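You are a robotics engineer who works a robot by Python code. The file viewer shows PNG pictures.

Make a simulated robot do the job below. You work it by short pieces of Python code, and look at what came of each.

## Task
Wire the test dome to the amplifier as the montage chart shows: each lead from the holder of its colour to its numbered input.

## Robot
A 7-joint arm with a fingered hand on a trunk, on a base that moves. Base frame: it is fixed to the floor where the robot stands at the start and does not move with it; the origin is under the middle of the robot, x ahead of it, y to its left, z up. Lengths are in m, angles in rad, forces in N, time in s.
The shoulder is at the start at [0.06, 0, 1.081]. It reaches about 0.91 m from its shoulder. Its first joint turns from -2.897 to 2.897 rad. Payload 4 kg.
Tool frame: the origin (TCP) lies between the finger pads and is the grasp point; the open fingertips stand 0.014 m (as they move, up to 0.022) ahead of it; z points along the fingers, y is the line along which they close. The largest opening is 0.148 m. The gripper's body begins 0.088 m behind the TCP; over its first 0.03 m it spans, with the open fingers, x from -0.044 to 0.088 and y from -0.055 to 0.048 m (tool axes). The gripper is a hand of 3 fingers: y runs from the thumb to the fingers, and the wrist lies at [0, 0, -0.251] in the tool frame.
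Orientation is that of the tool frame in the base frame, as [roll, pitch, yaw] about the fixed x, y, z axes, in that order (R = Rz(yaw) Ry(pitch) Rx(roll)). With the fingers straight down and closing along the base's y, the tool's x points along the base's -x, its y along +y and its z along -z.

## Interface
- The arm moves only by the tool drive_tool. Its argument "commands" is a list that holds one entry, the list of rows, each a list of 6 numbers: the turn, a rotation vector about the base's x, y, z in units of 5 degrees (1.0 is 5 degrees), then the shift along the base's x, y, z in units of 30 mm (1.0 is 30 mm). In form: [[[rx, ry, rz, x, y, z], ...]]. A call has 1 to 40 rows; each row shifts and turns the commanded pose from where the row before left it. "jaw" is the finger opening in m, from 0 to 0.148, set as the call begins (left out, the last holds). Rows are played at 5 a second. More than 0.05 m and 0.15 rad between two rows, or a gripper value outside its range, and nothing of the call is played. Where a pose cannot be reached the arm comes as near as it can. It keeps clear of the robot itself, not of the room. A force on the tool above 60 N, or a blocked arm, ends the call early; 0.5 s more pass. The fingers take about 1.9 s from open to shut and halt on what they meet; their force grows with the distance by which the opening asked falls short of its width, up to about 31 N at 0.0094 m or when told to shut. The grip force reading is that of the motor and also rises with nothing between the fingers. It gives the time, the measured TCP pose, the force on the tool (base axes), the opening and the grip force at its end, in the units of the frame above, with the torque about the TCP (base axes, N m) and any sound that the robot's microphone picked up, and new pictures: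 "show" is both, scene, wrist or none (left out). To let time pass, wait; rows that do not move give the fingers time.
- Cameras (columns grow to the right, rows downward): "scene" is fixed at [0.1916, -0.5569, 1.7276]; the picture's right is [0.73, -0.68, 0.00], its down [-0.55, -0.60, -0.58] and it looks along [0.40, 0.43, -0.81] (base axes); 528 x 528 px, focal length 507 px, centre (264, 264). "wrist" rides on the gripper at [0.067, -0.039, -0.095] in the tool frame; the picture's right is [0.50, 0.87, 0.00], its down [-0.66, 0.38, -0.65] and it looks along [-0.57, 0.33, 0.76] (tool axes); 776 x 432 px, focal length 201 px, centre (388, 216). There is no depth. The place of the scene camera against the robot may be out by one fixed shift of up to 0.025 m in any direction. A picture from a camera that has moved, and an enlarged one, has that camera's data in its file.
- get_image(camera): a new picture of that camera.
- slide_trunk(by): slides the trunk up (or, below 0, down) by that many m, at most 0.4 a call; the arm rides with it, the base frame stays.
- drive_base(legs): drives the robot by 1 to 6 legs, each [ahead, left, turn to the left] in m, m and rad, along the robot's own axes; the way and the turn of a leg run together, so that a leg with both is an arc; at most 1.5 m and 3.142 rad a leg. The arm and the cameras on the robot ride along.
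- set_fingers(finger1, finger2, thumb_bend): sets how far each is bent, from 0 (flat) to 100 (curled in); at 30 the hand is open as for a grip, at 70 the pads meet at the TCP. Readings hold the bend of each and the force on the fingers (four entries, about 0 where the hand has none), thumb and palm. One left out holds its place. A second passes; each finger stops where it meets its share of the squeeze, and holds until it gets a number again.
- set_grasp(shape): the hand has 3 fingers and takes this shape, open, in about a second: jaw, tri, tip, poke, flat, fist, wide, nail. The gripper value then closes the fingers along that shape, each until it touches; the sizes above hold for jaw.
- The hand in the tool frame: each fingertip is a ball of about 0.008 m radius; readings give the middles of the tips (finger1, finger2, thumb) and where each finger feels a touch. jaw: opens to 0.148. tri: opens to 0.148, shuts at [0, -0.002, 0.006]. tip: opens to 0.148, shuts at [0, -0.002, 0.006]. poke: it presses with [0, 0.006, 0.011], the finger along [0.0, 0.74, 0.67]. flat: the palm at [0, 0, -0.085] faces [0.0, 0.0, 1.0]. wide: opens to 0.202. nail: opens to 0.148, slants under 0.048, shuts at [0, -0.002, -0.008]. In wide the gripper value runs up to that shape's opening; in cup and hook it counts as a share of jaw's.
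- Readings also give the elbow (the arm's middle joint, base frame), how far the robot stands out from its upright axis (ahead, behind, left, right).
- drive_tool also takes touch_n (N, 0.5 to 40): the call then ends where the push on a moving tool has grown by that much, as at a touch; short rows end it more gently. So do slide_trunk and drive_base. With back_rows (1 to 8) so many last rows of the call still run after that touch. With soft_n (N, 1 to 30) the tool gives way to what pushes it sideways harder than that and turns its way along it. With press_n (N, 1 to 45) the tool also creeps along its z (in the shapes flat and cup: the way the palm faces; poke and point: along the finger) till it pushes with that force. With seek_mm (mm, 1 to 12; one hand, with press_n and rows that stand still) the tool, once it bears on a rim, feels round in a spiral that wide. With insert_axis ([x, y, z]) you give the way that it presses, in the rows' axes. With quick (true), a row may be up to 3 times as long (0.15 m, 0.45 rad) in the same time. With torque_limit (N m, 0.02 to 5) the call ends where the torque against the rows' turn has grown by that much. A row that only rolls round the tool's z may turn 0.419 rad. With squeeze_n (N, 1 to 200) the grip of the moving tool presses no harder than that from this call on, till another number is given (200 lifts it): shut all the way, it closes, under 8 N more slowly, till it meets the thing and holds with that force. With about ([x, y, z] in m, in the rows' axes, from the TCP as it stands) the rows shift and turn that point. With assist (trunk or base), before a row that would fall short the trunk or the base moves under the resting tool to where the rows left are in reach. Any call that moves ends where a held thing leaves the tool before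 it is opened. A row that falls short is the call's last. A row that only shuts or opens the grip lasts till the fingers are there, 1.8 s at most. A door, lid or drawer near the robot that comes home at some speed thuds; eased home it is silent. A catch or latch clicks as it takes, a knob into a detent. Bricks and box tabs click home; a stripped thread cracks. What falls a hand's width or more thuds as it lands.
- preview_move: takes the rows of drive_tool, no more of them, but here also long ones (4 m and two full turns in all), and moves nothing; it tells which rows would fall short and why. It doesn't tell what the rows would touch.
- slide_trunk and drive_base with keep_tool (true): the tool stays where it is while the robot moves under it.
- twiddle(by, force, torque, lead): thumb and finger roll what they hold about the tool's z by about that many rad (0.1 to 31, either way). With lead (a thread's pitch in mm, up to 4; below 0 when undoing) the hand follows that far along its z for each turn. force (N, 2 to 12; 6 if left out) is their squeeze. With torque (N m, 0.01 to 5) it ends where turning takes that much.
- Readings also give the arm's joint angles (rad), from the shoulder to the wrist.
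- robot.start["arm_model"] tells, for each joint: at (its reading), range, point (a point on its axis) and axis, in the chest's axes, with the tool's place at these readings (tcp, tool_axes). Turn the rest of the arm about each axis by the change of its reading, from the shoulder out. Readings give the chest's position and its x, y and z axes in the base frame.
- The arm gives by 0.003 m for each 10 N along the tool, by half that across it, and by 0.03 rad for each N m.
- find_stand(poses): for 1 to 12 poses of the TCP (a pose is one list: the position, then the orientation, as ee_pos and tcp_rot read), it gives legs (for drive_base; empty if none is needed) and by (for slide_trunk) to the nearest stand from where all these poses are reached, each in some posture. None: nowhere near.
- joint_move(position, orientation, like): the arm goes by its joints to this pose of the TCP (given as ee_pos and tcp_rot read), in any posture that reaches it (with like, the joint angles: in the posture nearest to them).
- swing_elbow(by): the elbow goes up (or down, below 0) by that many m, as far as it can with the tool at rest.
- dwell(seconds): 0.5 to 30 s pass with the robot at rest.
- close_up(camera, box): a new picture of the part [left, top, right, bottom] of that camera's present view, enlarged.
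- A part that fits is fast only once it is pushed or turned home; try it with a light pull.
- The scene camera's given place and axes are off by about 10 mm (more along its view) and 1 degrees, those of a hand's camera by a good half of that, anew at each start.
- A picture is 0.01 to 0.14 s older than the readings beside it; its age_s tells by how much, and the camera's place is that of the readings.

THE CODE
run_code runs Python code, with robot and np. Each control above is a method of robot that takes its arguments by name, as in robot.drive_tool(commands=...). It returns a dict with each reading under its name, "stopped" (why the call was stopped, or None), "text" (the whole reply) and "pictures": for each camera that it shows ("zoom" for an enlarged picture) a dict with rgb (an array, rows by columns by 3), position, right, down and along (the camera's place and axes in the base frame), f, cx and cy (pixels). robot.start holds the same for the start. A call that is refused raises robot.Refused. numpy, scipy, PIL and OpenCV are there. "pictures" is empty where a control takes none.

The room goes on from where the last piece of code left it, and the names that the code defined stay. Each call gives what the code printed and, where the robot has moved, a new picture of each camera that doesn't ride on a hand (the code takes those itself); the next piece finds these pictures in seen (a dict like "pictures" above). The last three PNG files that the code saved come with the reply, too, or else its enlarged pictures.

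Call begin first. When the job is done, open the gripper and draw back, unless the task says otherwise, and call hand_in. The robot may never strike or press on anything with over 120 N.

Request:
begin()

```text
The code runs in /workdir/runs/start0.
time_s: 0.0
ee_pos: [0.169, -0.2768, 1.1656]
tcp_rot: [-3.141, 0.002, -3.14]
wrist_force: [0.0, 0.9, 0.2]
moment: [0.01, -0.02, -0.02]
grip_width: 0.1479
grasp_force: 0.0
shape: jaw
bend: [30.0, 30.0, 30.0]
finger forces: [0.0, 0.0, 0.1, 0.0, 0.1, 0.0]
fingertips: [[0.0705, 0.0404, 0.0058], [-0.0714, 0.0409, 0.0064], [0.0005, -0.0818, 0.0059]]
joint angles: [0.091, -0.339, -0.845, 1.883, -0.251, 1.491, -2.456]
elbow: [-0.0312, -0.019, 1.4077]
trunk travel left (down, up): [-0.516, 0.074]
robot x, y, heading: [-0.0007, -0.0017, 0.001]
stands out: [0.261, 0.285, 0.309, 0.367]
chest position: [-0.0008, 0.0003, 1.0807]
chest axes: [[1.0, 0.0, 0.0001], [0.0, 1.0, 0.0], [-0.0001, 0.0, 1.0]]
at 0 s; pictures: scene
```

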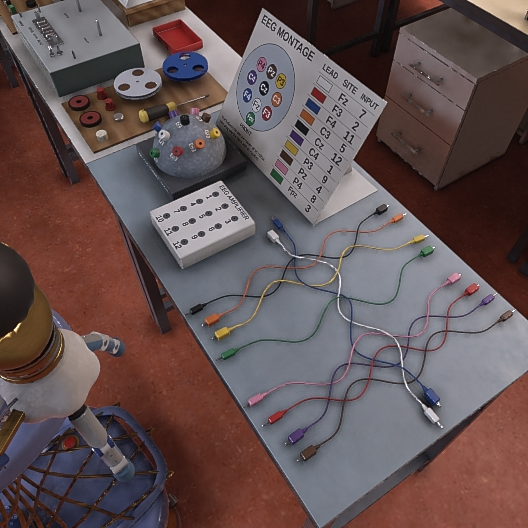

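```python
print({k:(v if k!='pictures' else None) for k,v in robot.start.items()})
from PIL import Image
def sv(p,name,scale=1):
    im=Image.fromarray(np.asarray(p['rgb']).astype(np.uint8))
    if scale!=1: im=im.resize((int(im.width*scale),int(im.height*scale)),Image.LANCZOS)
    im.save(name)
r=robot.close_up(camera='scene',box=[215,0,395,230]); print(r['text']); sv(r['pictures']['zoom'],'a.png')
r=robot.close_up(camera='scene',box=[130,90,260,210]); sv(r['pictures']['zoom'],'b.png')
r=robot.close_up(camera='scene',box=[140,170,270,280]); sv(r['pictures']['zoom'],'c.png')
print({k:v for k,v in r['pictures']['zoom'].items() if k!='rgb'}, r['pictures']['zoom']['rgb'].shape)
```

```text
{'stopped': None, 'text': 'time_s: 0.0\nee_pos: [0.169, -0.2768, 1.1656]\ntcp_rot: [-3.141, 0.002, -3.14]\nwrist_force: [0.0, 0.9, 0.2]\nmoment: [0.01, -0.02, -0.02]\ngrip_width: 0.1479\ngrasp_force: 0.0\nshape: jaw\nbend: [30.0, 30.0, 30.0]\nfinger forces: [0.0, 0.0, 0.1, 0.0, 0.1, 0.0]\nfingertips: [[0.0705, 0.0404, 0.0058], [-0.0714, 0.0409, 0.0064], [0.0005, -0.0818, 0.0059]]\njoint angles: [0.091, -0.339, -0.845, 1.883, -0.251, 1.491, -2.456]\nelbow: [-0.0312, -0.019, 1.4077]\ntrunk travel left (down, up): [-0.516, 0.074]\nrobot x, y, heading: [-0.0007, -0.0017, 0.001]\nstands out: [0.261, 0.285, 0.309, 0.367]\nchest position: [-0.0008, 0.0003, 1.0807]\nchest axes: [[1.0, 0.0, 0.0001], [0.0, 1.0, 0.0], [-0.0001, 0.0, 1.0]]', 'time_s': 0.0, 'ee_pos': [0.169, -0.2768, 1.1656], 'tcp_rot': [-3.141, 0.002, -3.14], 'wrist_force': [0.0, 0.9, 0.2], 'moment': [0.01, -0.02, -0.02], 'grip_width': 0.1479, 'grasp_force': 0.0, 'shape': 'jaw', 'bend': [30.0, 30.0, 30.0], 'finger forces': [0.0, 0.0, 0.1, 0.0, 0.1, 0.0], 'fingertips': [[0.0705, 0.0404, 0.0058], [-0.0714, 0.0409, 0.0064], [0.0005, -0.0818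, 0.0059]], 'joint angles': [0.091, -0.339, -0.845, 1.883, -0.251, 1.491, -2.456], 'elbow': [-0.0312, -0.019, 1.4077], 'trunk travel left (down, up)': [-0.516, 0.074], 'robot x, y, heading': [-0.0007, -0.0017, 0.001], 'stands out': [0.261, 0.285, 0.309, 0.367], 'chest position': [-0.0008, 0.0003, 1.0807], 'chest axes': [[1.0, 0.0, 0.0001], [0.0, 1.0, 0.0], [-0.0001, 0.0, 1.0]], 'pictures': None, 'arm_model': {'at': [0.09006, -0.33842, -0.84456, 1.88286, -0.25168, 1.49103, -2.45603], 'range': [[-2.86234, 2.86234], [-1.46608, 2.05949], [-2.56563, 2.56563], [0.03491, 2.56563], [-2.86234, 2.86234], [-2.00713, 2.00713], [-3.00197, 3.00197]], 'point': [[0.0601, 0.0, -0.1617], [0.0601, 0.0, 0.0002], [0.0267, 0.003, 0.0954], [-0.0309, -0.0192, 0.3258], [0.0292, -0.107, 0.3527], [0.168, -0.2767, 0.3352], [0.168, -0.2767, 0.2652]], 'axis': [[-0.0001, 0.0, -1.0], [0.09, 0.9959, 0.0], [-0.3306, 0.0299, 0.9433], [0.7622, 0.5979, 0.2482], [0.6312, -0.7715, -0.0798], [0.774, 0.6332, 0.0], [-0.0001, 0.0, -1.0]], 'slides': [False, False, False, False, False, False, False], 'tcp': [0.168, -0.2766, 0.0845], 'tool_axes': [[-1.0, -0.0001, 0.0001], [-0.0001, 1.0, 0.0], [-0.0001, 0.0, -1.0]]}}
2.30 times; it has an f, cx and cy of its own
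{'position': array([ 0.1916, -0.5569,  1.7276]), 'right': array([ 0.7347, -0.6784,  0.    ]), 'down': array([-0.5516, -0.5973, -0.5823]), 'along': array([ 0.395 ,  0.4278, -0.813 ]), 'f': 2059.1, 'cx': 503.6, 'cy': 422.4, 'age_s': 0.035} (528, 528, 3)
at 0 s; pictures: a.png, b.png, c.png
```

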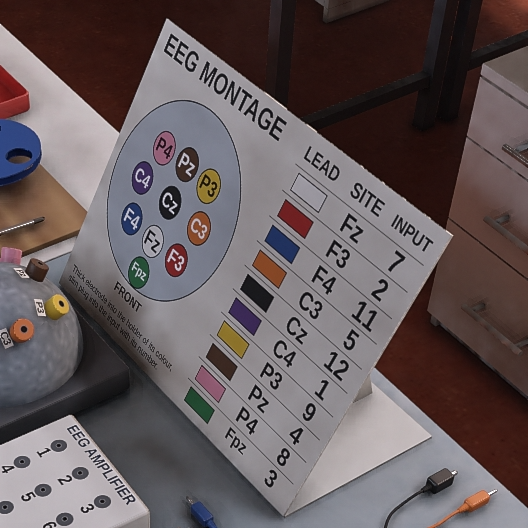

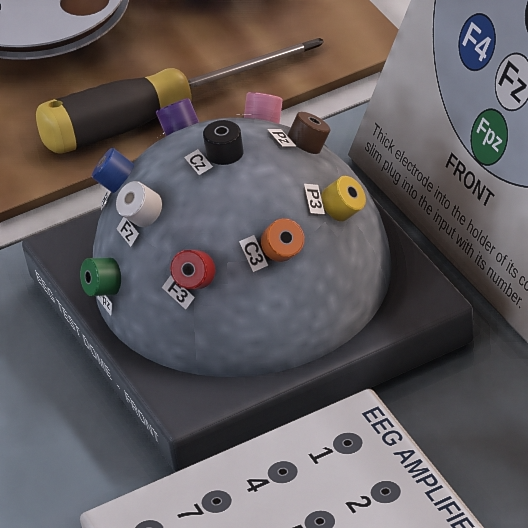

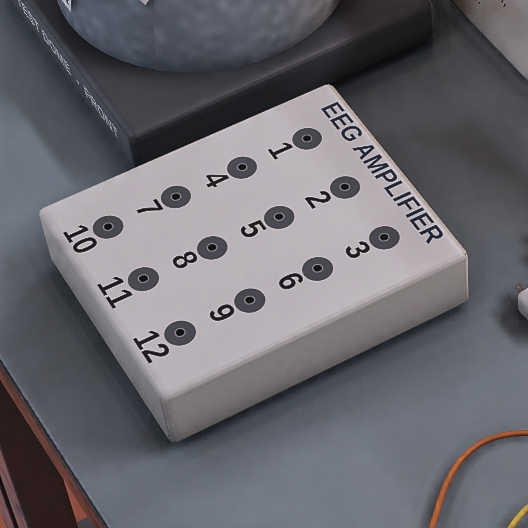

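```python
r=robot.close_up(camera='scene',box=[170,190,370,390]); sv(r['pictures']['zoom'],'a.png',2)
r=robot.close_up(camera='scene',box=[330,190,528,390]); sv(r['pictures']['zoom'],'b.png',2)
r=robot.get_image(camera='wrist'); sv(r['pictures']['wrist'],'c.png',1.5)
print({k:v for k,v in r['pictures']['wrist'].items() if k!='rgb'})
```

```text
{'position': array([ 0.1011, -0.3172,  1.2611]), 'right': array([-5.001e-01,  8.660e-01,  2.000e-04]), 'down': array([0.6555, 0.3783, 0.6537]), 'along': array([ 0.5659,  0.327 , -0.7568]), 'f': 201.4, 'cx': 388.0, 'cy': 216.0, 'age_s': 0.043}
at 0 s; pictures: a.png, b.png, c.png
```

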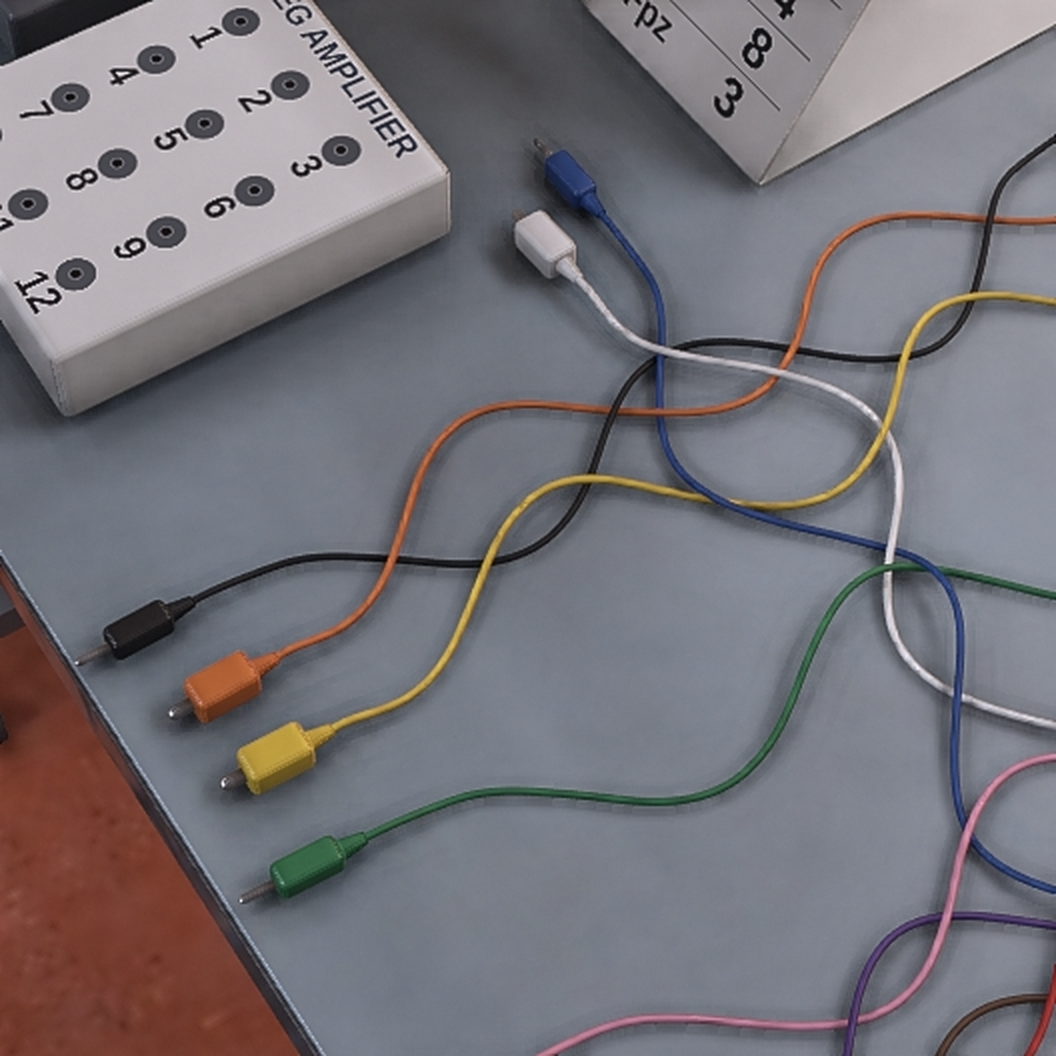

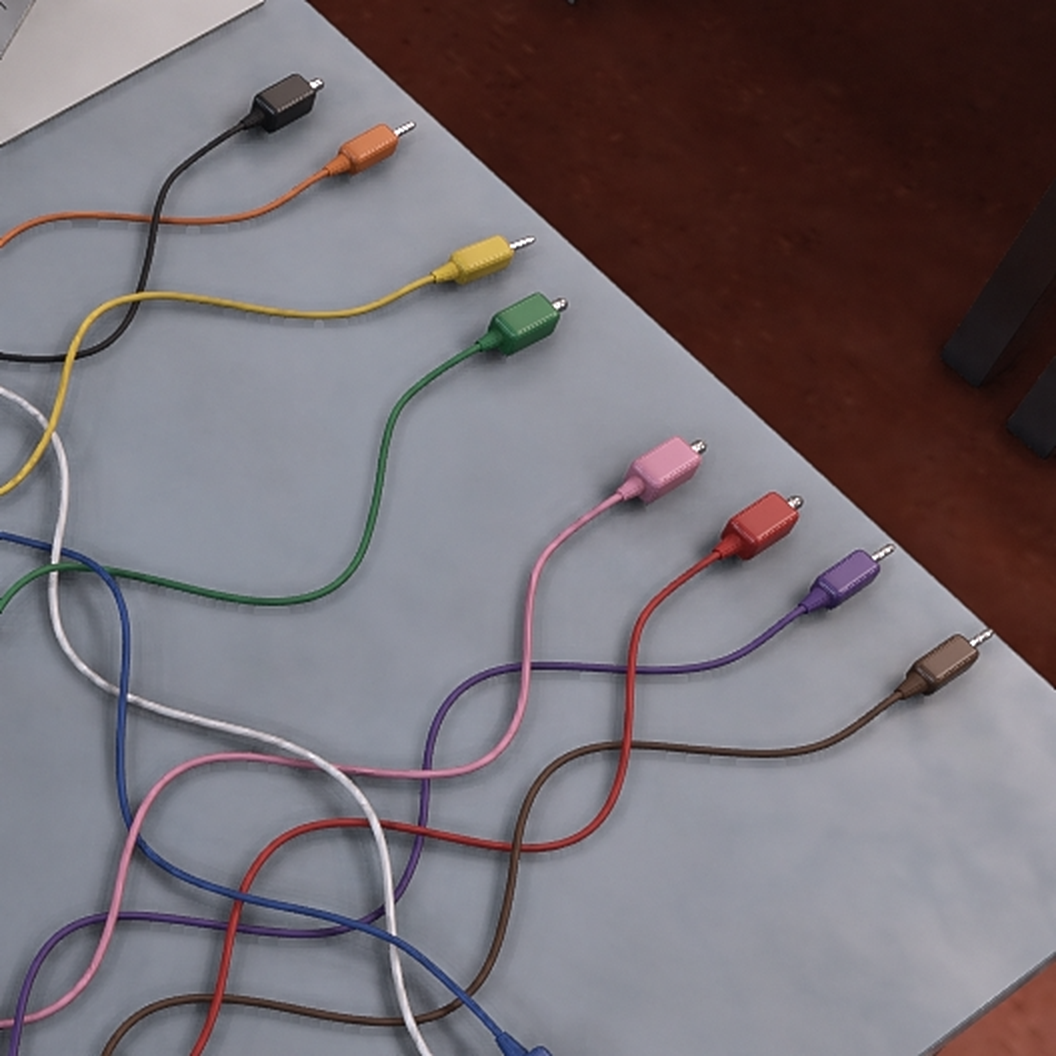

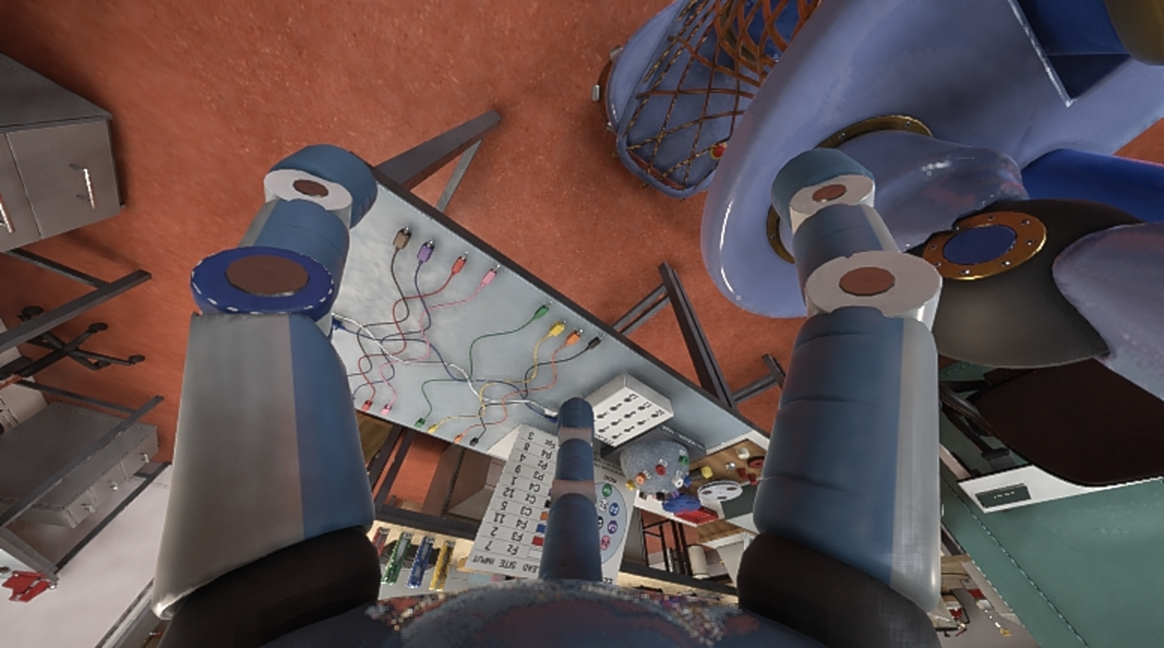

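```python
import time, pickle
from scipy.spatial.transform import Rotation as Rot
np.set_printoptions(precision=4,suppress=True,linewidth=160)
def ray(p,u,v):
    d=np.array(p['along'])+np.array(p['right'])*(u-p['cx'])/p['f']+np.array(p['down'])*(v-p['cy'])/p['f']
    return np.array(p['position'],float),d/np.linalg.norm(d)
def onz(p,u,v,z):
    o,d=ray(p,u,v); return o+d*(z-o[2])/d[2]
def proj(p,X):
    d=np.asarray(X)-np.array(p['position']); z=d@np.array(p['along'])
    return np.stack([p['cx']+p['f']*(d@np.array(p['right']))/z, p['cy']+p['f']*(d@np.array(p['down']))/z],-1)
def tri(rays):
    A=np.zeros((3,3));b=np.zeros(3)
    for o,d in rays:
        M=np.eye(3)-np.outer(d,d);A+=M;b+=M@o
    X=np.linalg.solve(A,b)
    return X,[np.linalg.norm(np.cross(X-o,d)) for o,d in rays]
S=robot.get_image(camera='scene')['pictures']['scene']
W=r['pictures']['wrist']
for n,s,w in [('brown',(307,453),(402,238)),('green',(229,353),(542,312)),('black',(196,309),(594,343)),('pinkfar',(454,279),(387,409)),('blackfar',(381,209),(474,441))]:
    print(n,tri([ray(S,*s),ray(W,w[0]/1.5,w[1]/1.5)]))
```

```text
brown (array([ 0.3977, -0.4386,  0.8584]), [np.float64(0.008582626421912374), np.float64(0.00858262642191247)])
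green (array([ 0.4285, -0.2058,  0.8429]), [np.float64(0.006130020119323142), np.float64(0.006130020119323125)])
black (array([ 0.443 , -0.0884,  0.8469]), [np.float64(0.005182128116521286), np.float64(0.0051821281165213675)])
pinkfar (array([ 0.8756, -0.4004,  0.8524]), [np.float64(0.008372729496938996), np.float64(0.008372729496938998)])
blackfar (array([ 0.9127, -0.1762,  0.8563]), [np.float64(0.008986629417234462), np.float64(0.008986629417234564)])
at 0 s; pictures: none, as the robot has not moved
```

```python
import cv2
def ortho(p,z,x0,x1,y0,y1,res=0.001,grid=0.05):
    xs=np.arange(x1,x0,-res); ys=np.arange(y1,y0,-res)
    Y,X=np.meshgrid(ys,xs); P=np.stack([X,Y,np.full_like(X,z)],-1)
    uv=proj(p,P.reshape(-1,3)).reshape(X.shape+(2,)).astype(np.float32)
    im=cv2.remap(np.asarray(p['rgb']).astype(np.uint8),uv[...,0]-0.5,uv[...,1]-0.5,cv2.INTER_CUBIC)
    if grid:
        for x in np.arange(np.ceil(x0/grid)*grid,x1,grid):
            r_=int(round((x1-x)/res)); cv2.line(im,(0,r_),(8,r_),(255,255,0),1); cv2.putText(im,'%.2f'%x,(10,r_+4),0,0.4,(255,255,0),1)
            for y in np.arange(np.ceil(y0/grid)*grid,y1,grid):
                c_=int(round((y1-y)/res)); cv2.drawMarker(im,(c_,r_),(255,255,0),cv2.MARKER_CROSS,5,1)
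        for y in np.arange(np.ceil(y0/grid)*grid,y1,grid):
            c_=int(round((y1-y)/res)); cv2.putText(im,'%.2f'%y,(c_-16,12),0,0.4,(255,255,0),1)
    return im
Image.fromarray(ortho(S,0.845,0.3,1.05,-0.65,0.45)).save('a.png')
for sh in ['tip','nail','tri','jaw']:
    r=robot.set_grasp(shape=sh)
    print(sh,r['fingertips'],r['bend'])
    for j in [0.04,0.02,0.01,0.0]:
        r=robot.drive_tool(commands=[[[0]*6]*4],jaw=j)
        print('  ',j,r['grip_width'],r['fingertips'],r['bend'],r['grasp_force'])
        if j==0.01 and sh in('tip','nail'):
            sv(robot.get_image(camera='wrist')['pictures']['wrist'],sh+'.png',1.5)
```

```text
tip [[0.0705, 0.0404, 0.0058], [-0.0714, 0.0409, 0.0064], [0.0005, -0.0818, 0.0059]] [30.0, 30.0, 30.0]
   0.04 0.0406 [[0.0248, 0.0139, 0.0057], [-0.0241, 0.0143, 0.0065], [-0.0011, -0.028, 0.006]] [59.0, 59.0, 59.0] 0.0
   0.02 0.0197 [[0.0151, 0.0089, 0.0059], [-0.0156, 0.0097, 0.0061], [-0.0001, -0.0184, 0.0055]] [65.0, 65.0, 65.0] 0.2
   0.01 0.0099 [[0.0113, 0.0062, 0.0047], [-0.0113, 0.0069, 0.0068], [-0.0011, -0.013, 0.0058]] [68.0, 68.0, 68.0] 0.1
   0.0 0.0 [[0.0052, 0.0043, 0.0059], [-0.0048, 0.0041, 0.0064], [0.0002, -0.0039, 0.0054]] [71.0, 71.0, 70.0] 31.2
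nail [[0.0623, 0.0351, 0.0101], [-0.0634, 0.0361, 0.0095], [-0.0006, -0.0752, 0.0092]] [35.0, 35.0, 32.0]
   0.04 0.0381 [[0.0243, 0.0142, -0.0086], [-0.0238, 0.0143, -0.0083], [0.0, -0.0278, -0.0076]] [63.0, 63.0, 53.0] 0.0
   0.02 0.0194 [[0.0144, 0.0092, -0.009], [-0.0155, 0.0092, -0.0088], [0.0, -0.0175, -0.0089]] [71.0, 71.0, 58.0] 0.0
   0.01 0.0089 [[0.0115, 0.0058, -0.0078], [-0.0114, 0.0061, -0.008], [0.0001, -0.0132, -0.0075]] [72.0, 72.0, 61.0] 0.1
   0.0 0.0 [[0.0046, 0.0048, -0.0083], [-0.0051, 0.0031, -0.008], [-0.0004, -0.005, -0.0078]] [75.0, 75.0, 83.0] 30.7
tri [[0.067, 0.0393, 0.0075], [-0.0682, 0.0392, 0.007], [0.0006, -0.0786, 0.0068]] [32.0, 32.0, 32.0]
   0.04 0.0399 [[0.0243, 0.0143, 0.0069], [-0.0238, 0.0142, 0.0058], [-0.0007, -0.029, 0.0051]] [59.0, 60.0, 59.0] 0.0
   0.02 0.0196 [[0.0152, 0.0089, 0.0053], [-0.0141, 0.0089, 0.0052], [0.0002, -0.0183, 0.0053]] [65.0, 65.0, 65.0] 0.1
   0.01 0.0095 [[0.011, 0.0062, 0.0056], [-0.0119, 0.0065, 0.0058], [0.0002, -0.0134, 0.0062]] [68.0, 68.0, 68.0] 0.0
   0.0 0.0004 [[0.005, 0.0039, 0.0045], [-0.0055, 0.0046, 0.0053], [0.0001, -0.0038, 0.0058]] [71.0, 71.0, 70.0] 31.0
jaw [[0.0615, 0.0356, 0.0092], [-0.0618, 0.0357, 0.0101], [0.0001, -0.0775, 0.0082]] [35.0, 35.0, 33.0]
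   0.04 0.0398 [[0.024, 0.0142, 0.0049], [-0.0244, 0.0141, 0.0061], [-0.0005, -0.0281, 0.0057]] [60.0, 60.0, 59.0] 0.1
   0.02 0.0199 [[0.0148, 0.0095, 0.0064], [-0.0165, 0.0088, 0.0052], [-0.0003, -0.0178, 0.0058]] [65.0, 65.0, 65.0] 0.1
   0.01 0.0102 [[0.0113, 0.0064, 0.0047], [-0.0107, 0.0063, 0.0062], [-0.0001, -0.0129, 0.0047]] [68.0, 68.0, 67.0] 0.1
   0.0 0.0 [[0.0051, 0.0033, 0.005], [-0.0051, 0.0037, 0.0048], [-0.0001, -0.0044, 0.0052]] [71.0, 71.0, 71.0] 31.0
at 34 s; pictures: scene, a.png, tip.png, nail.png
```

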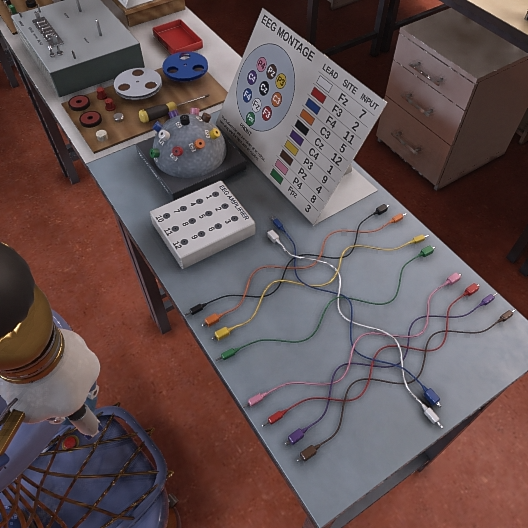

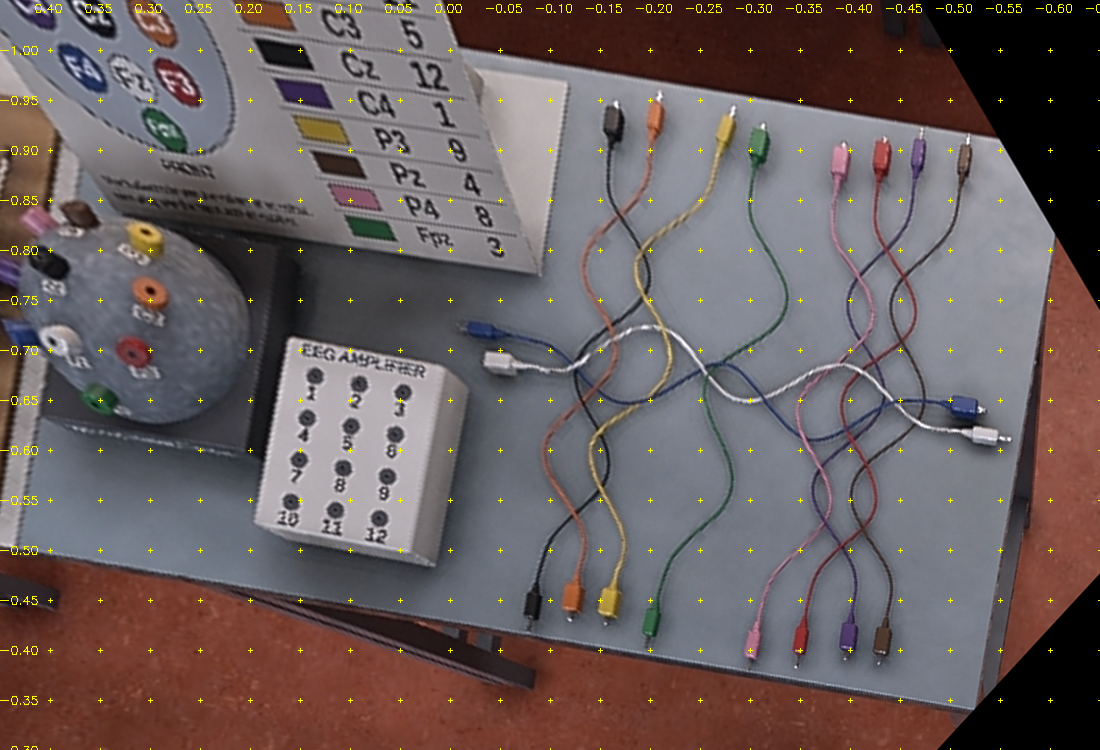

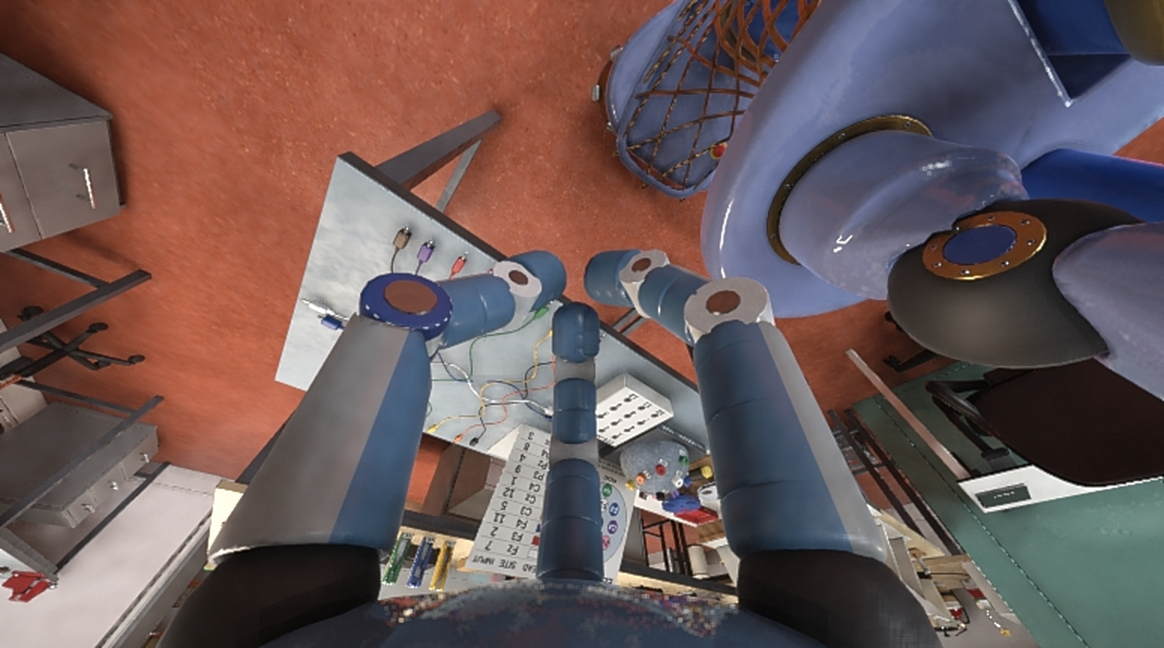

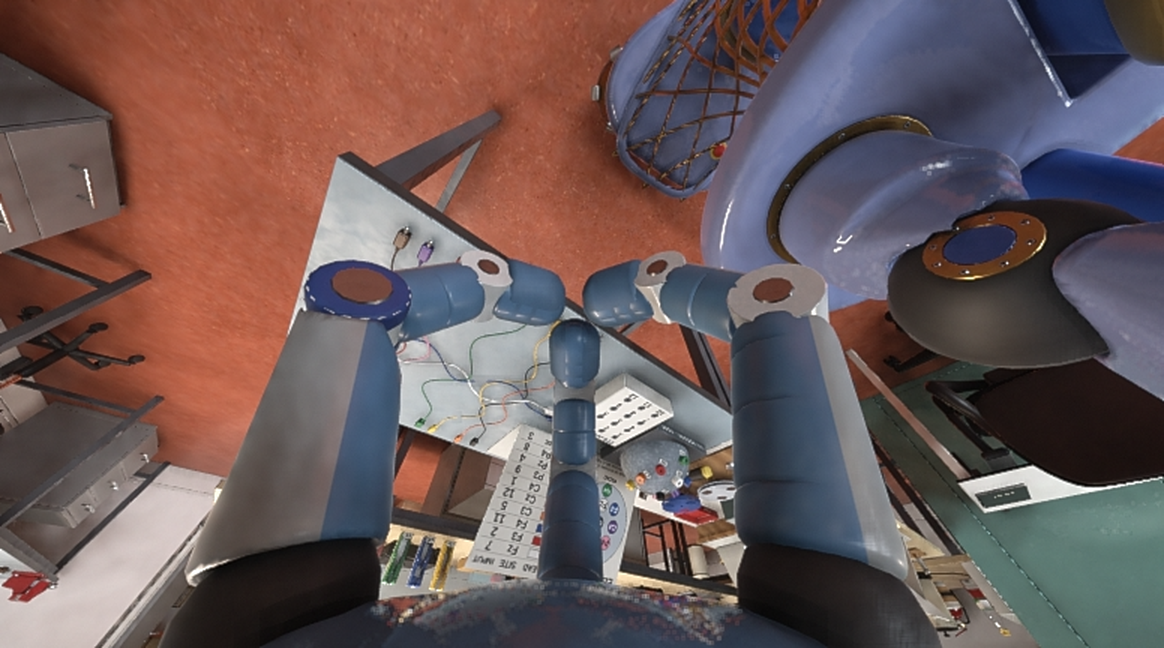

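```python
AM=robot.start['arm_model']
Q0=np.array(AM['at']);QR=np.array(AM['range']);PT=np.array(AM['point']);AX=np.array(AM['axis']);AX/=np.linalg.norm(AX,axis=1)[:,None]
T0=np.array(AM['tcp']);R0=np.array(AM['tool_axes']).T
def fk(q,full=False):
    R=np.eye(3);t=np.zeros(3);ps=[];ax=[]
    for i in range(7):
        p=R@PT[i]+t;a=R@AX[i];ps.append(p);ax.append(a)
        Ri=Rot.from_rotvec(a*(q[i]-Q0[i])).as_matrix()
        R=Ri@R;t=Ri@(t-p)+p
    if full: return R@T0+t,R@R0,np.array(ps),np.array(ax)
    return R@T0+t,R@R0
LAST={}
def upd(r):
    LAST.clear();LAST.update(r);return r
def state():
    return upd(robot.dwell(seconds=0.5))
def Rof(r=None):
    r=r or LAST
    return Rot.from_euler('xyz',r['tcp_rot']).as_matrix()
def Pof(r=None):
    r=r or LAST
    return np.array(r['ee_pos'])
def brief(r=None):
    r=r or LAST
    print('t=%.0f'%r['time_s'],'pos',r['ee_pos'],'rot',r['tcp_rot'],'F',r['wrist_force'],'M',r['moment'],'q',r['joint angles'],'stopped:',r['stopped'])
def rows_to(p0,Ra,p1,Rb,step=0.03,astep=0.1,nmin=1):
    dp=np.asarray(p1)-p0; rv=Rot.from_matrix(Rb@Ra.T).as_rotvec()
    n=max(nmin,int(np.ceil(np.linalg.norm(dp)/step)),int(np.ceil(np.linalg.norm(rv)/astep)))
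    return [list(rv/n/np.radians(5))+list(dp/n/0.03)]*n
def goto(p=None,R=None,step=0.03,astep=0.1,**kw):
    p0=Pof();Ra=Rof()
    if p is None:p=p0
    if R is None:R=Ra
    rows=rows_to(p0,Ra,p,R,step,astep)
    while rows:
        r=upd(robot.drive_tool(commands=[[list(map(float,x)) for x in rows[:40]]],**kw));rows=rows[40:]
        if r['stopped']: print('STOP',r['stopped']);break
    return r
def Rdown(yaw):
    # tool z down, tool x at azimuth yaw (deg)
    a=np.radians(yaw);x=np.array([np.cos(a),np.sin(a),0]);z=np.array([0,0,-1.]);return np.stack([x,np.cross(z,x),z],1)
def eul(R): return [float(x) for x in Rot.from_matrix(R).as_euler('xyz')]
r=state();brief()
print(fk(r['joint angles'])[0]+r['chest position'])
upd(robot.drive_tool(commands=[[[0]*6]*2],jaw=0.148))
rows=rows_to(Pof(),Rof(),[0.50,-0.05,1.12],Rdown(180),step=1,astep=3)
print(robot.preview_move(commands=[[list(map(float,x)) for x in rows]])['text'])
r=goto([0.50,-0.05,1.12],Rdown(180));print(r['text'])
sv(robot.get_image(camera='wrist')['pictures']['wrist'],'a.png',1.5)
```

```text
t=34 pos [0.169, -0.2768, 1.1656] rot [-3.141, 0.002, -3.14] F [0.3, -0.9, 0.4] M [0.02, 0.01, 0.02] q [0.091, -0.339, -0.845, 1.883, -0.251, 1.491, -2.456] stopped: None
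[ 0.1669 -0.2763  1.1652]
every row is in reach
fingertips at the last pose, as now bent (base frame): [[0.428, -0.01, 1.114], [0.57, -0.009, 1.114], [0.499, -0.132, 1.114]]
time_s: 39.0
ee_pos: [0.4974, -0.0507, 1.1181]
tcp_rot: [3.141, -0.003, -3.141]
wrist_force: [-0.2, -0.2, -0.3]
moment: [0.01, 0.03, 0.0]
grip_width: 0.1474
grasp_force: 0.0
shape: jaw
bend: [30.0, 30.0, 30.0]
finger forces: [0.0, 0.0, 0.1, 0.0, 0.0, 0.0]
fingertips: [[0.0711, 0.0397, 0.0061], [-0.0707, 0.0414, 0.0056], [0.0008, -0.0822, 0.0062]]
joint angles: [-0.183, 0.257, -0.367, 1.532, 0.091, 1.372, -1.761]
elbow: [0.1793, 0.007, 1.3992]
joints allow a turn about the tool's z of: [5.585, -1.222]
trunk travel left (down, up): [-0.516, 0.074]
robot x, y, heading: [-0.0007, -0.0017, 0.001]
stands out: [0.58, 0.285, 0.309, 0.261]
chest position: [-0.0008, 0.0003, 1.0807]
chest axes: [[1.0, 0.0, 0.0001], [0.0, 1.0, 0.0], [-0.0001, 0.0, 1.0]]
at 39 s; pictures: scene, a.png
```

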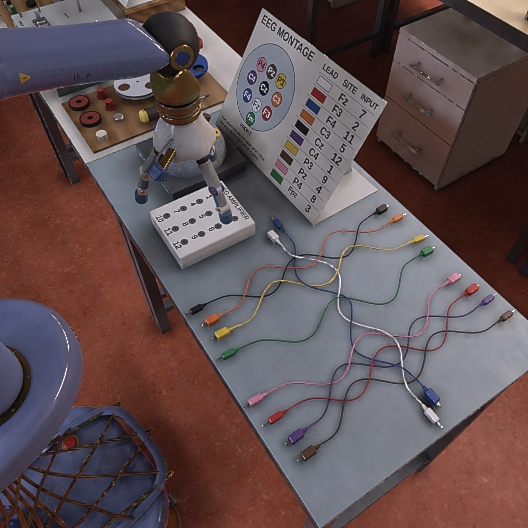

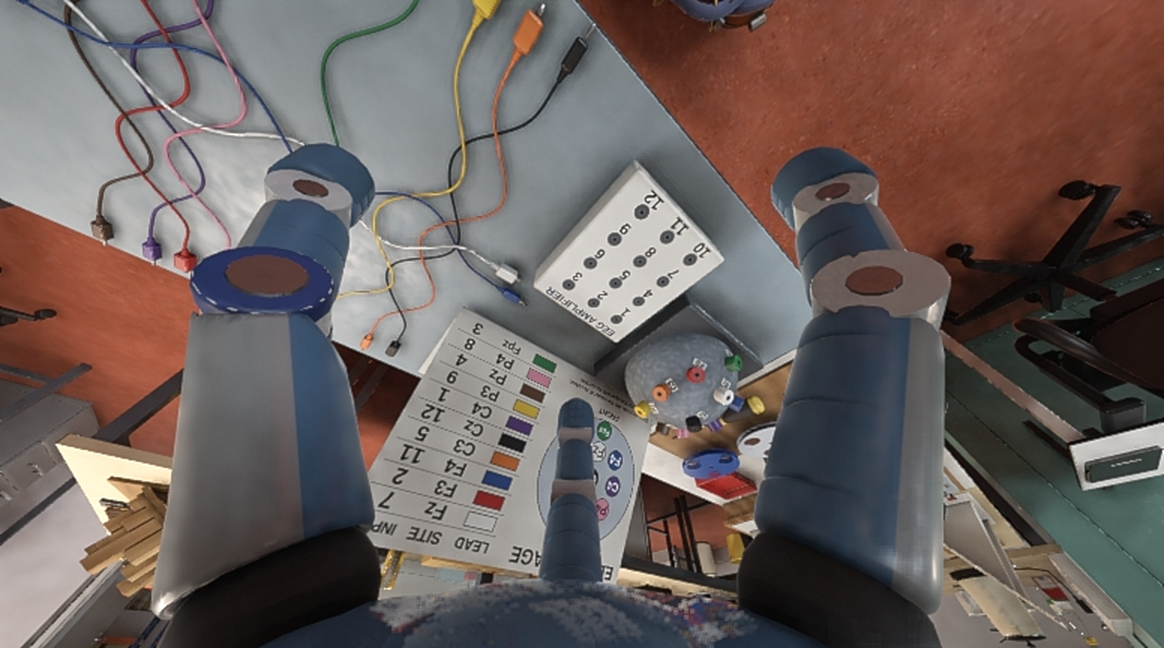

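```python
VIEWS=[]
def zoom_at(X,half=40,cam='wrist',base=None):
    base=base or robot.get_image(camera=cam)['pictures'][cam]
    u,v=proj(base,X);H,Wd=base['rgb'].shape[:2]
    hx=half*Wd/H;hy=half
    u=min(max(u,hx),Wd-hx);v=min(max(v,hy),H-hy)
    box=[int(round(u-hx)),int(round(v-hy)),int(round(u+hx)),int(round(v+hy))]
    box=[max(box[0],0),max(box[1],0),min(box[2],Wd),min(box[3],H)]
    z=robot.close_up(camera=cam,box=box)['pictures']['zoom']
    return z
def view(targets):
    r=state();b=robot.get_image(camera='wrist')['pictures']['wrist']
    d=dict(p=Pof(),R=Rof(),q=np.array(r['joint angles']),chest=np.array(r['chest position']),base=b)
    for k,(X,h) in targets.items(): d[k]=zoom_at(X,h,base=b)
    VIEWS.append(d);return d
AMP=np.array([0.57,0.07,0.88]);DOME=np.array([0.68,0.26,0.92])
d=view({'amp':(AMP,60),'dome':(DOME,40)})
print(d['amp']['rgb'].shape,{k:v for k,v in d['amp'].items() if k!='rgb'})
print(d['R'].T@(d['base']['position']-d['p']),d['R'].T@d['base']['right'],d['R'].T@d['base']['down'],d['R'].T@d['base']['along'])
sv(d['amp'],'a.png');sv(d['dome'],'b.png')
goto([0.55,0.05,1.0],Rdown(180));brief()
d=view({'amp':(AMP,85),'dome':(DOME,60)})
sv(d['base'],'c.png',1.5)
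```

```text
(432, 776, 3) {'position': array([ 0.4289, -0.0879,  1.2143]), 'right': array([-0.5002,  0.866 , -0.0005]), 'down': array([0.6558, 0.3791, 0.6528]), 'along': array([ 0.5655,  0.3261, -0.7575]), 'f': 723.7, 'cx': 262.3, 'cy': 338.1, 'age_s': 0.019}
[ 0.0685 -0.0373 -0.0962] [ 0.4997  0.8663 -0.    ] [-0.656   0.3783 -0.653 ] [-0.5657  0.3262  0.7573]
t=41 pos [0.551, 0.0514, 0.9991] rot [-3.141, -0.002, -3.141] F [-0.8, -0.5, 0.0] M [0.06, 0.01, -0.01] q [-0.298, 0.496, -0.267, 1.552, 0.14, 1.115, -1.569] stopped: None
at 42 s; pictures: scene, a.png, b.png, c.png
```

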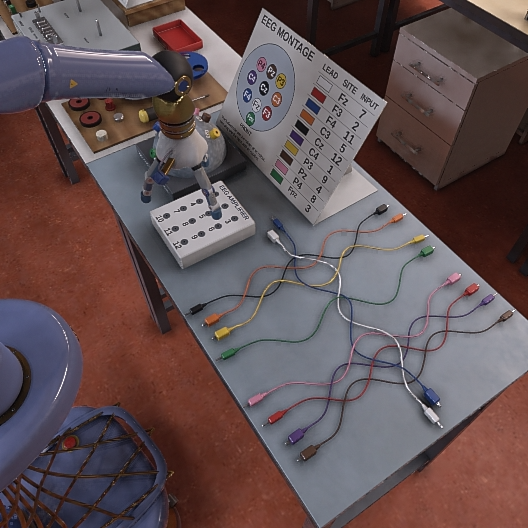

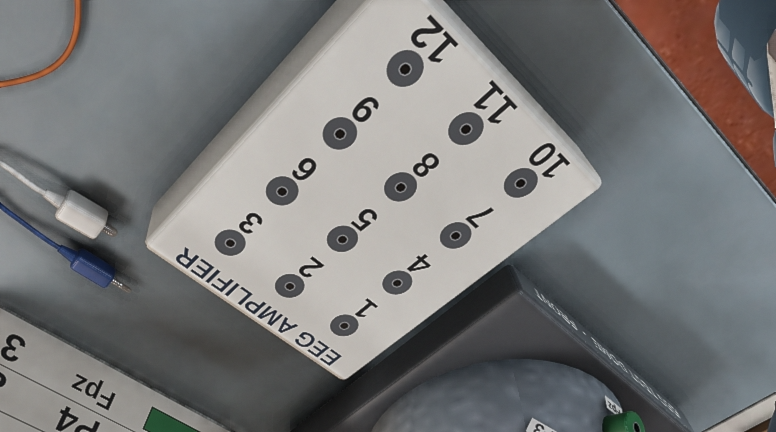

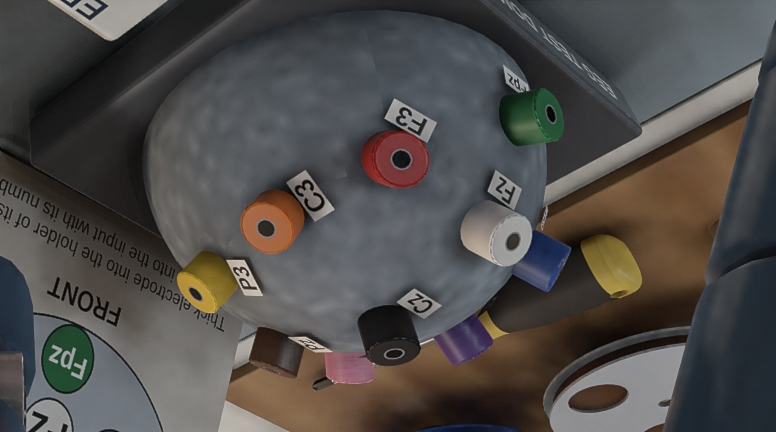

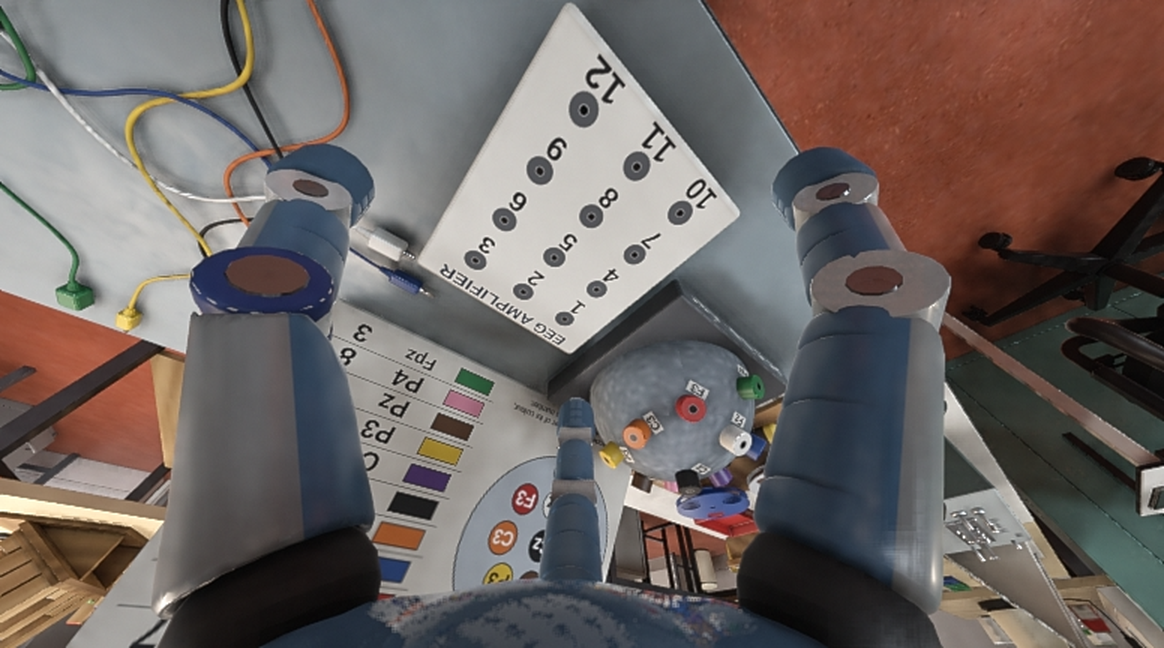

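```python
def Rtilt(yaw,az,tilt):
    # Rdown(yaw), then tilted so that the fingers point toward azimuth az by tilt (deg)
    a=np.radians(az);ax=np.cross([0,0,-1.],[np.cos(a),np.sin(a),0])
    return Rot.from_rotvec(ax*np.radians(tilt)).as_matrix()@Rdown(yaw)
def gq(r=None):
    r=r or LAST
    p,R=fk(np.array(r['joint angles']));return p,R
for p,R in [([0.56,0.08,0.97],Rdown(150)),([0.56,0.08,1.0],Rdown(110)),([0.56,0.07,0.98],Rdown(60)),([0.55,0.07,1.0],Rdown(0)),([0.55,0.07,0.98],Rtilt(30,0,25)),([0.55,0.07,0.98],Rtilt(100,0,30)),([0.55,0.07,0.98],Rtilt(160,90,25)),([0.55,0.07,0.98],Rtilt(200,-60,15))]:
    goto(p,R);
    d=view({'amp':(AMP,90),'dome':(DOME,60)})
    print(p,d['p'],d['R'].T@(d['base']['position']-d['p']),fk(d['q'])[0]+d['chest']-d['p'],d['q'])
def sheet(ims,cols=2,name='a.png',scale=1):
    ims=[np.asarray(i['rgb'] if isinstance(i,dict) else i).astype(np.uint8) for i in ims]
    h=max(i.shape[0] for i in ims);w=max(i.shape[1] for i in ims)
    rows=(len(ims)+cols-1)//cols;M=np.zeros((rows*h,cols*w,3),np.uint8)
    for k,i in enumerate(ims): M[(k//cols)*h:(k//cols)*h+i.shape[0],(k%cols)*w:(k%cols)*w+i.shape[1]]=i
    im=Image.fromarray(M)
    if scale!=1: im=im.resize((int(im.width*scale),int(im.height*scale)),Image.LANCZOS)
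    im.save(name)
sheet([d['amp'] for d in VIEWS[1:]],3,'a.png',0.66)
```

```text
[0.56, 0.08, 0.97] [0.5597 0.0798 0.9721] [ 0.0678 -0.0387 -0.0955] [-0.0003  0.0002  0.    ] [-0.424  0.572 -0.382  1.541  0.237  1.07  -1.059]
[0.56, 0.08, 1.0] [0.5612 0.0792 1.0001] [ 0.0677 -0.0405 -0.0961] [-0.0016 -0.0002  0.0001] [-0.511  0.567 -0.522  1.494  0.304  1.162 -0.412]
[0.56, 0.07, 0.98] [0.5604 0.0706 0.981 ] [ 0.0666 -0.0387 -0.0939] [-0.001  -0.0008 -0.0008] [-0.616  0.637 -0.707  1.525  0.436  1.148  0.344]
[0.55, 0.07, 1.0] [0.5494 0.0688 0.9986] [ 0.0676 -0.0397 -0.0964] [-0.0015  0.0003 -0.0006] [-0.791  0.686 -0.986  1.552  0.592  1.234  1.278]
[0.55, 0.07, 0.98] [0.5494 0.0711 0.9805] [ 0.0679 -0.0373 -0.0958] [ 0.0001 -0.0004  0.    ] [-0.934  0.391 -0.894  2.032  0.56   0.469  0.735]
[0.55, 0.07, 0.98] [0.5502 0.069  0.9807] [ 0.067  -0.0382 -0.0956] [-0.0006  0.0001 -0.001 ] [-0.682  0.281 -0.562  2.107  0.223  0.288 -0.192]
[0.55, 0.07, 0.98] [0.5489 0.0704 0.9791] [ 0.0663 -0.0396 -0.0979] [-0.0003 -0.0003 -0.0005] [ 0.044  0.529 -0.045  1.627  0.529  1.091 -1.576]
[0.55, 0.07, 0.98] [0.5517 0.0715 0.981 ] [ 0.0692 -0.0405 -0.0942] [-0.0016  0.0002 -0.0011] [-0.377  0.471 -0.141  1.669 -0.229  0.953 -1.548]
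at 64 s; pictures: scene, a.png
```

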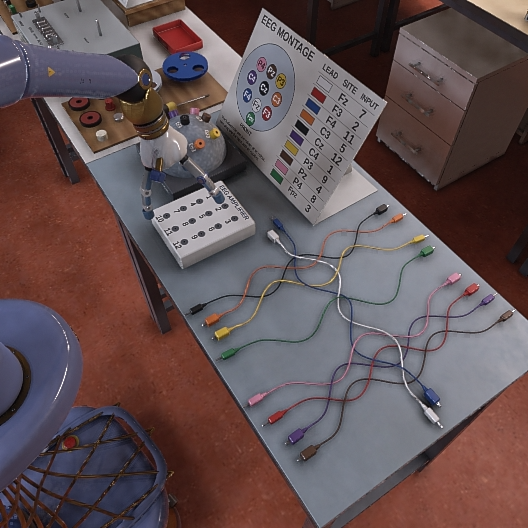

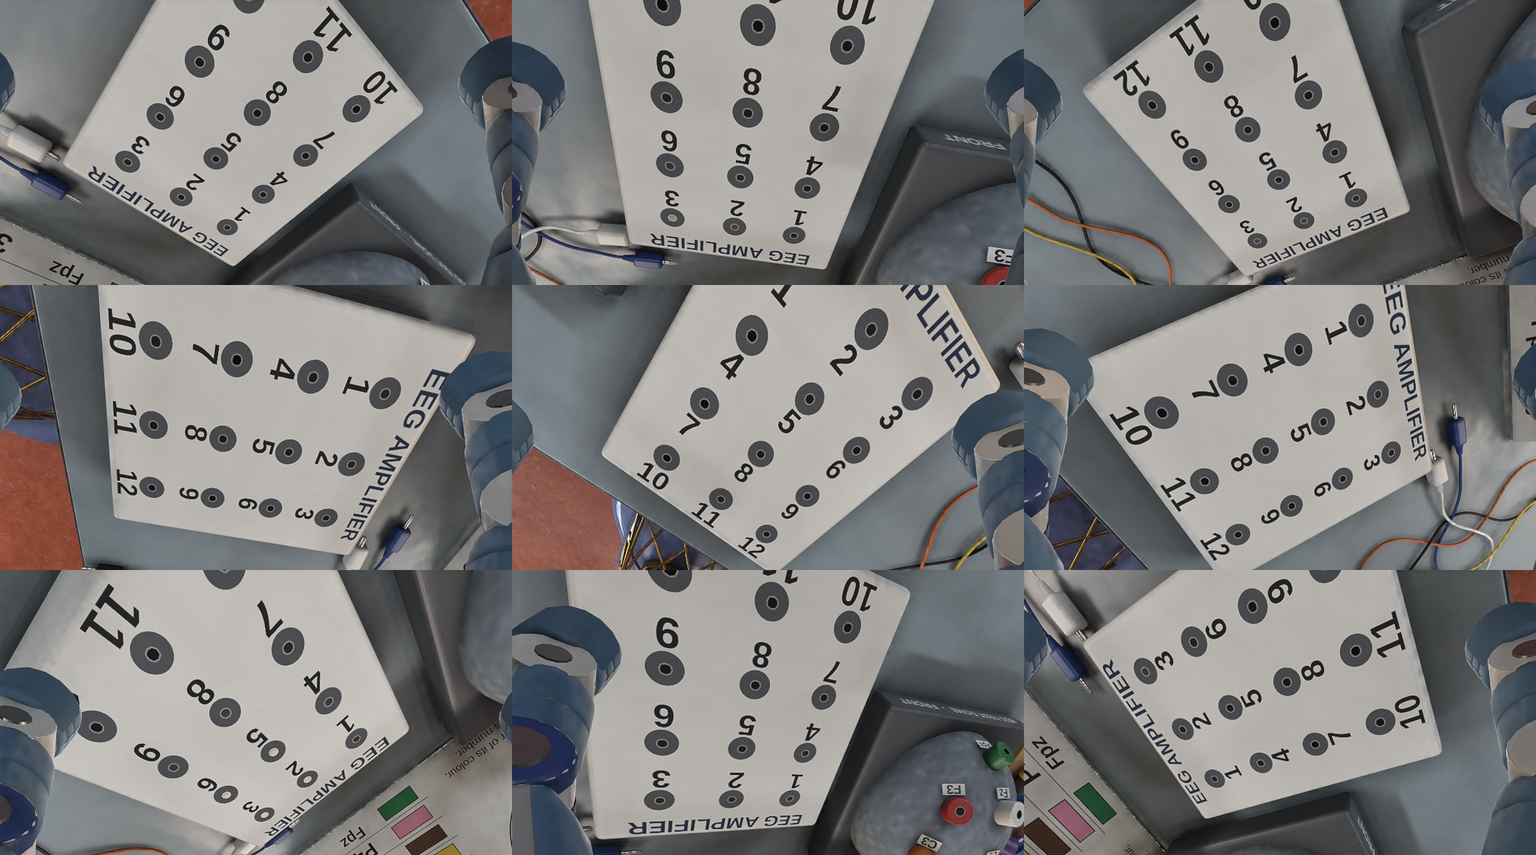

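```python
from scipy.optimize import least_squares
from scipy import ndimage as ndi
def discs(p):
    g=np.asarray(p['rgb']).astype(float).mean(2)
    m=ndi.binary_fill_holes(ndi.gaussian_filter(g,0.7)<135) if False else None
    dark=(ndi.gaussian_filter(g,0.7)<135).astype(np.uint8)
    cs,hier=cv2.findContours(dark,cv2.RETR_LIST,cv2.CHAIN_APPROX_NONE);out=[]
    for c in cs:
        a=cv2.contourArea(c)
        if a<250 or a>6000 or len(c)<20: continue
        e=cv2.fitEllipse(c);ea=np.pi*e[1][0]*e[1][1]/4
        if abs(a/ea-1)<0.025 and min(e[1])/max(e[1])>0.55:
            mk=np.zeros(g.shape,np.uint8);cv2.drawContours(mk,[c],-1,1,-1)
            if dark[mk>0].mean()>0.75: out.append((e[0][0]+0.5,e[0][1]+0.5,c[:,0,:]+0.5))
    return out
d0=VIEWS[0]['amp']
uv0={1:(344,325),2:(289,286),3:(230,243),4:(397,283),5:(342,239),6:(282,191),7:(455,235),8:(400,187),9:(339,133),10:(520,183),11:(465,129),12:(405,69)}
sc={1:(307,138),2:(344,187),3:(385,237),4:(241,167),5:(279,217),6:(317,268),7:(176,197),8:(212,247),9:(249,300),10:(107,227),11:(143,279),12:(180,333)}
print(tri([ray(d0,*uv0[5]),ray(VIEWS[5]['amp'],(810-512)/0.66,(399-285)/0.66)]))
z0=tri([ray(d0,*uv0[5]),ray(VIEWS[5]['amp'],(810-512)/0.66,(399-285)/0.66)])[0][2]
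SK={k:onz(d0,*v,z0) for k,v in uv0.items()}
obs=[]
for i,d in enumerate(VIEWS):
    n=0
    for u,v,c in discs(d['amp']):
        X=onz(d['amp'],u,v,z0);k=min(SK,key=lambda k:np.linalg.norm(SK[k]-X))
        if np.linalg.norm(SK[k]-X)<0.014:
            # perspective-correct centre
            P=np.array([onz(d['amp'],a,b,z0) for a,b in c[::2]])[:,:2]
            A=np.c_[2*P,np.ones(len(P))];s=np.linalg.lstsq(A,(P**2).sum(1),rcond=None)[0]
            uv=proj(d['amp'],[s[0],s[1],z0]);obs.append((i,k,uv));n+=1
    print(i,n,end='; ')
def corr(p,x):
    # x: mount correction in camera axes (shift 3, rotvec 3)
    C=np.stack([p['right'],p['down'],p['along']],1);U,_,Vt=np.linalg.svd(C);C=U@Vt
    C2=C@Rot.from_rotvec(x[3:6]).as_matrix()
    q=dict(p);q['position']=np.array(p['position'])+C@x[:3];q['right'],q['down'],q['along']=C2.T
    return q
def res(x):
    cams=[corr(d['amp'],x[:6]) for d in VIEWS];P=x[6:].reshape(12,3)
    return np.concatenate([(proj(cams[i],P[k-1])-uv)*np.linalg.norm(P[k-1]-cams[i]['position'])/cams[i]['f']*1000 for i,k,uv in obs])
x0=np.r_[np.zeros(6),np.concatenate([SK[k] for k in range(1,13)])]
s=least_squares(res,x0,x_scale=1e-3);print(s.x[:6]);print(s.x[6:].reshape(12,3));e=s.fun.reshape(-1,2)
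print('rms mm',e.std())
for i in range(len(VIEWS)):
    m=[j for j,o in enumerate(obs) if o[0]==i];print(i,e[m].mean(0),e[m].std(0))
```

```text
(array([0.5954, 0.0572, 0.8805]), [np.float64(0.0008718302448878861), np.float64(0.0008718302448880175)])
0 12; 1 11; 2 11; 3 12; 4 12; 5 11; 6 12; 7 10; 8 11; 9 11; [ 0.0025  0.0065  0.0081  0.0079 -0.0046  0.0083]
[[0.6382 0.087  0.8971]
 [0.6302 0.0461 0.8964]
 [0.6217 0.0053 0.8962]
 [0.5995 0.0952 0.8972]
 [0.591  0.0543 0.8968]
 [0.5827 0.0135 0.8965]
 [0.5608 0.1032 0.8974]
 [0.5524 0.0623 0.897 ]
 [0.544  0.0215 0.8966]
 [0.522  0.1112 0.8973]
 [0.5136 0.0704 0.8972]
 [0.505  0.0298 0.8969]]
rms mm 0.5848870494772451
0 [-0.0829 -0.1702] [0.1534 0.0724]
1 [-0.0499  0.6988] [0.0882 0.0669]
2 [-1.3588 -0.2905] [0.1396 0.0976]
3 [ 0.6024 -0.3923] [0.0988 0.1287]
4 [0.1869 0.0171] [0.4112 0.2946]
5 [0.1635 0.1748] [0.2932 0.2723]
6 [ 0.6769 -0.1075] [0.1163 0.1253]
7 [-1.2096 -0.1915] [0.2958 0.1505]
8 [ 0.7221 -0.4069] [0.1843 0.1741]
9 [0.1194 0.7544] [0.1104 0.1135]
at 64 s; pictures: none, as the robot has not moved
```

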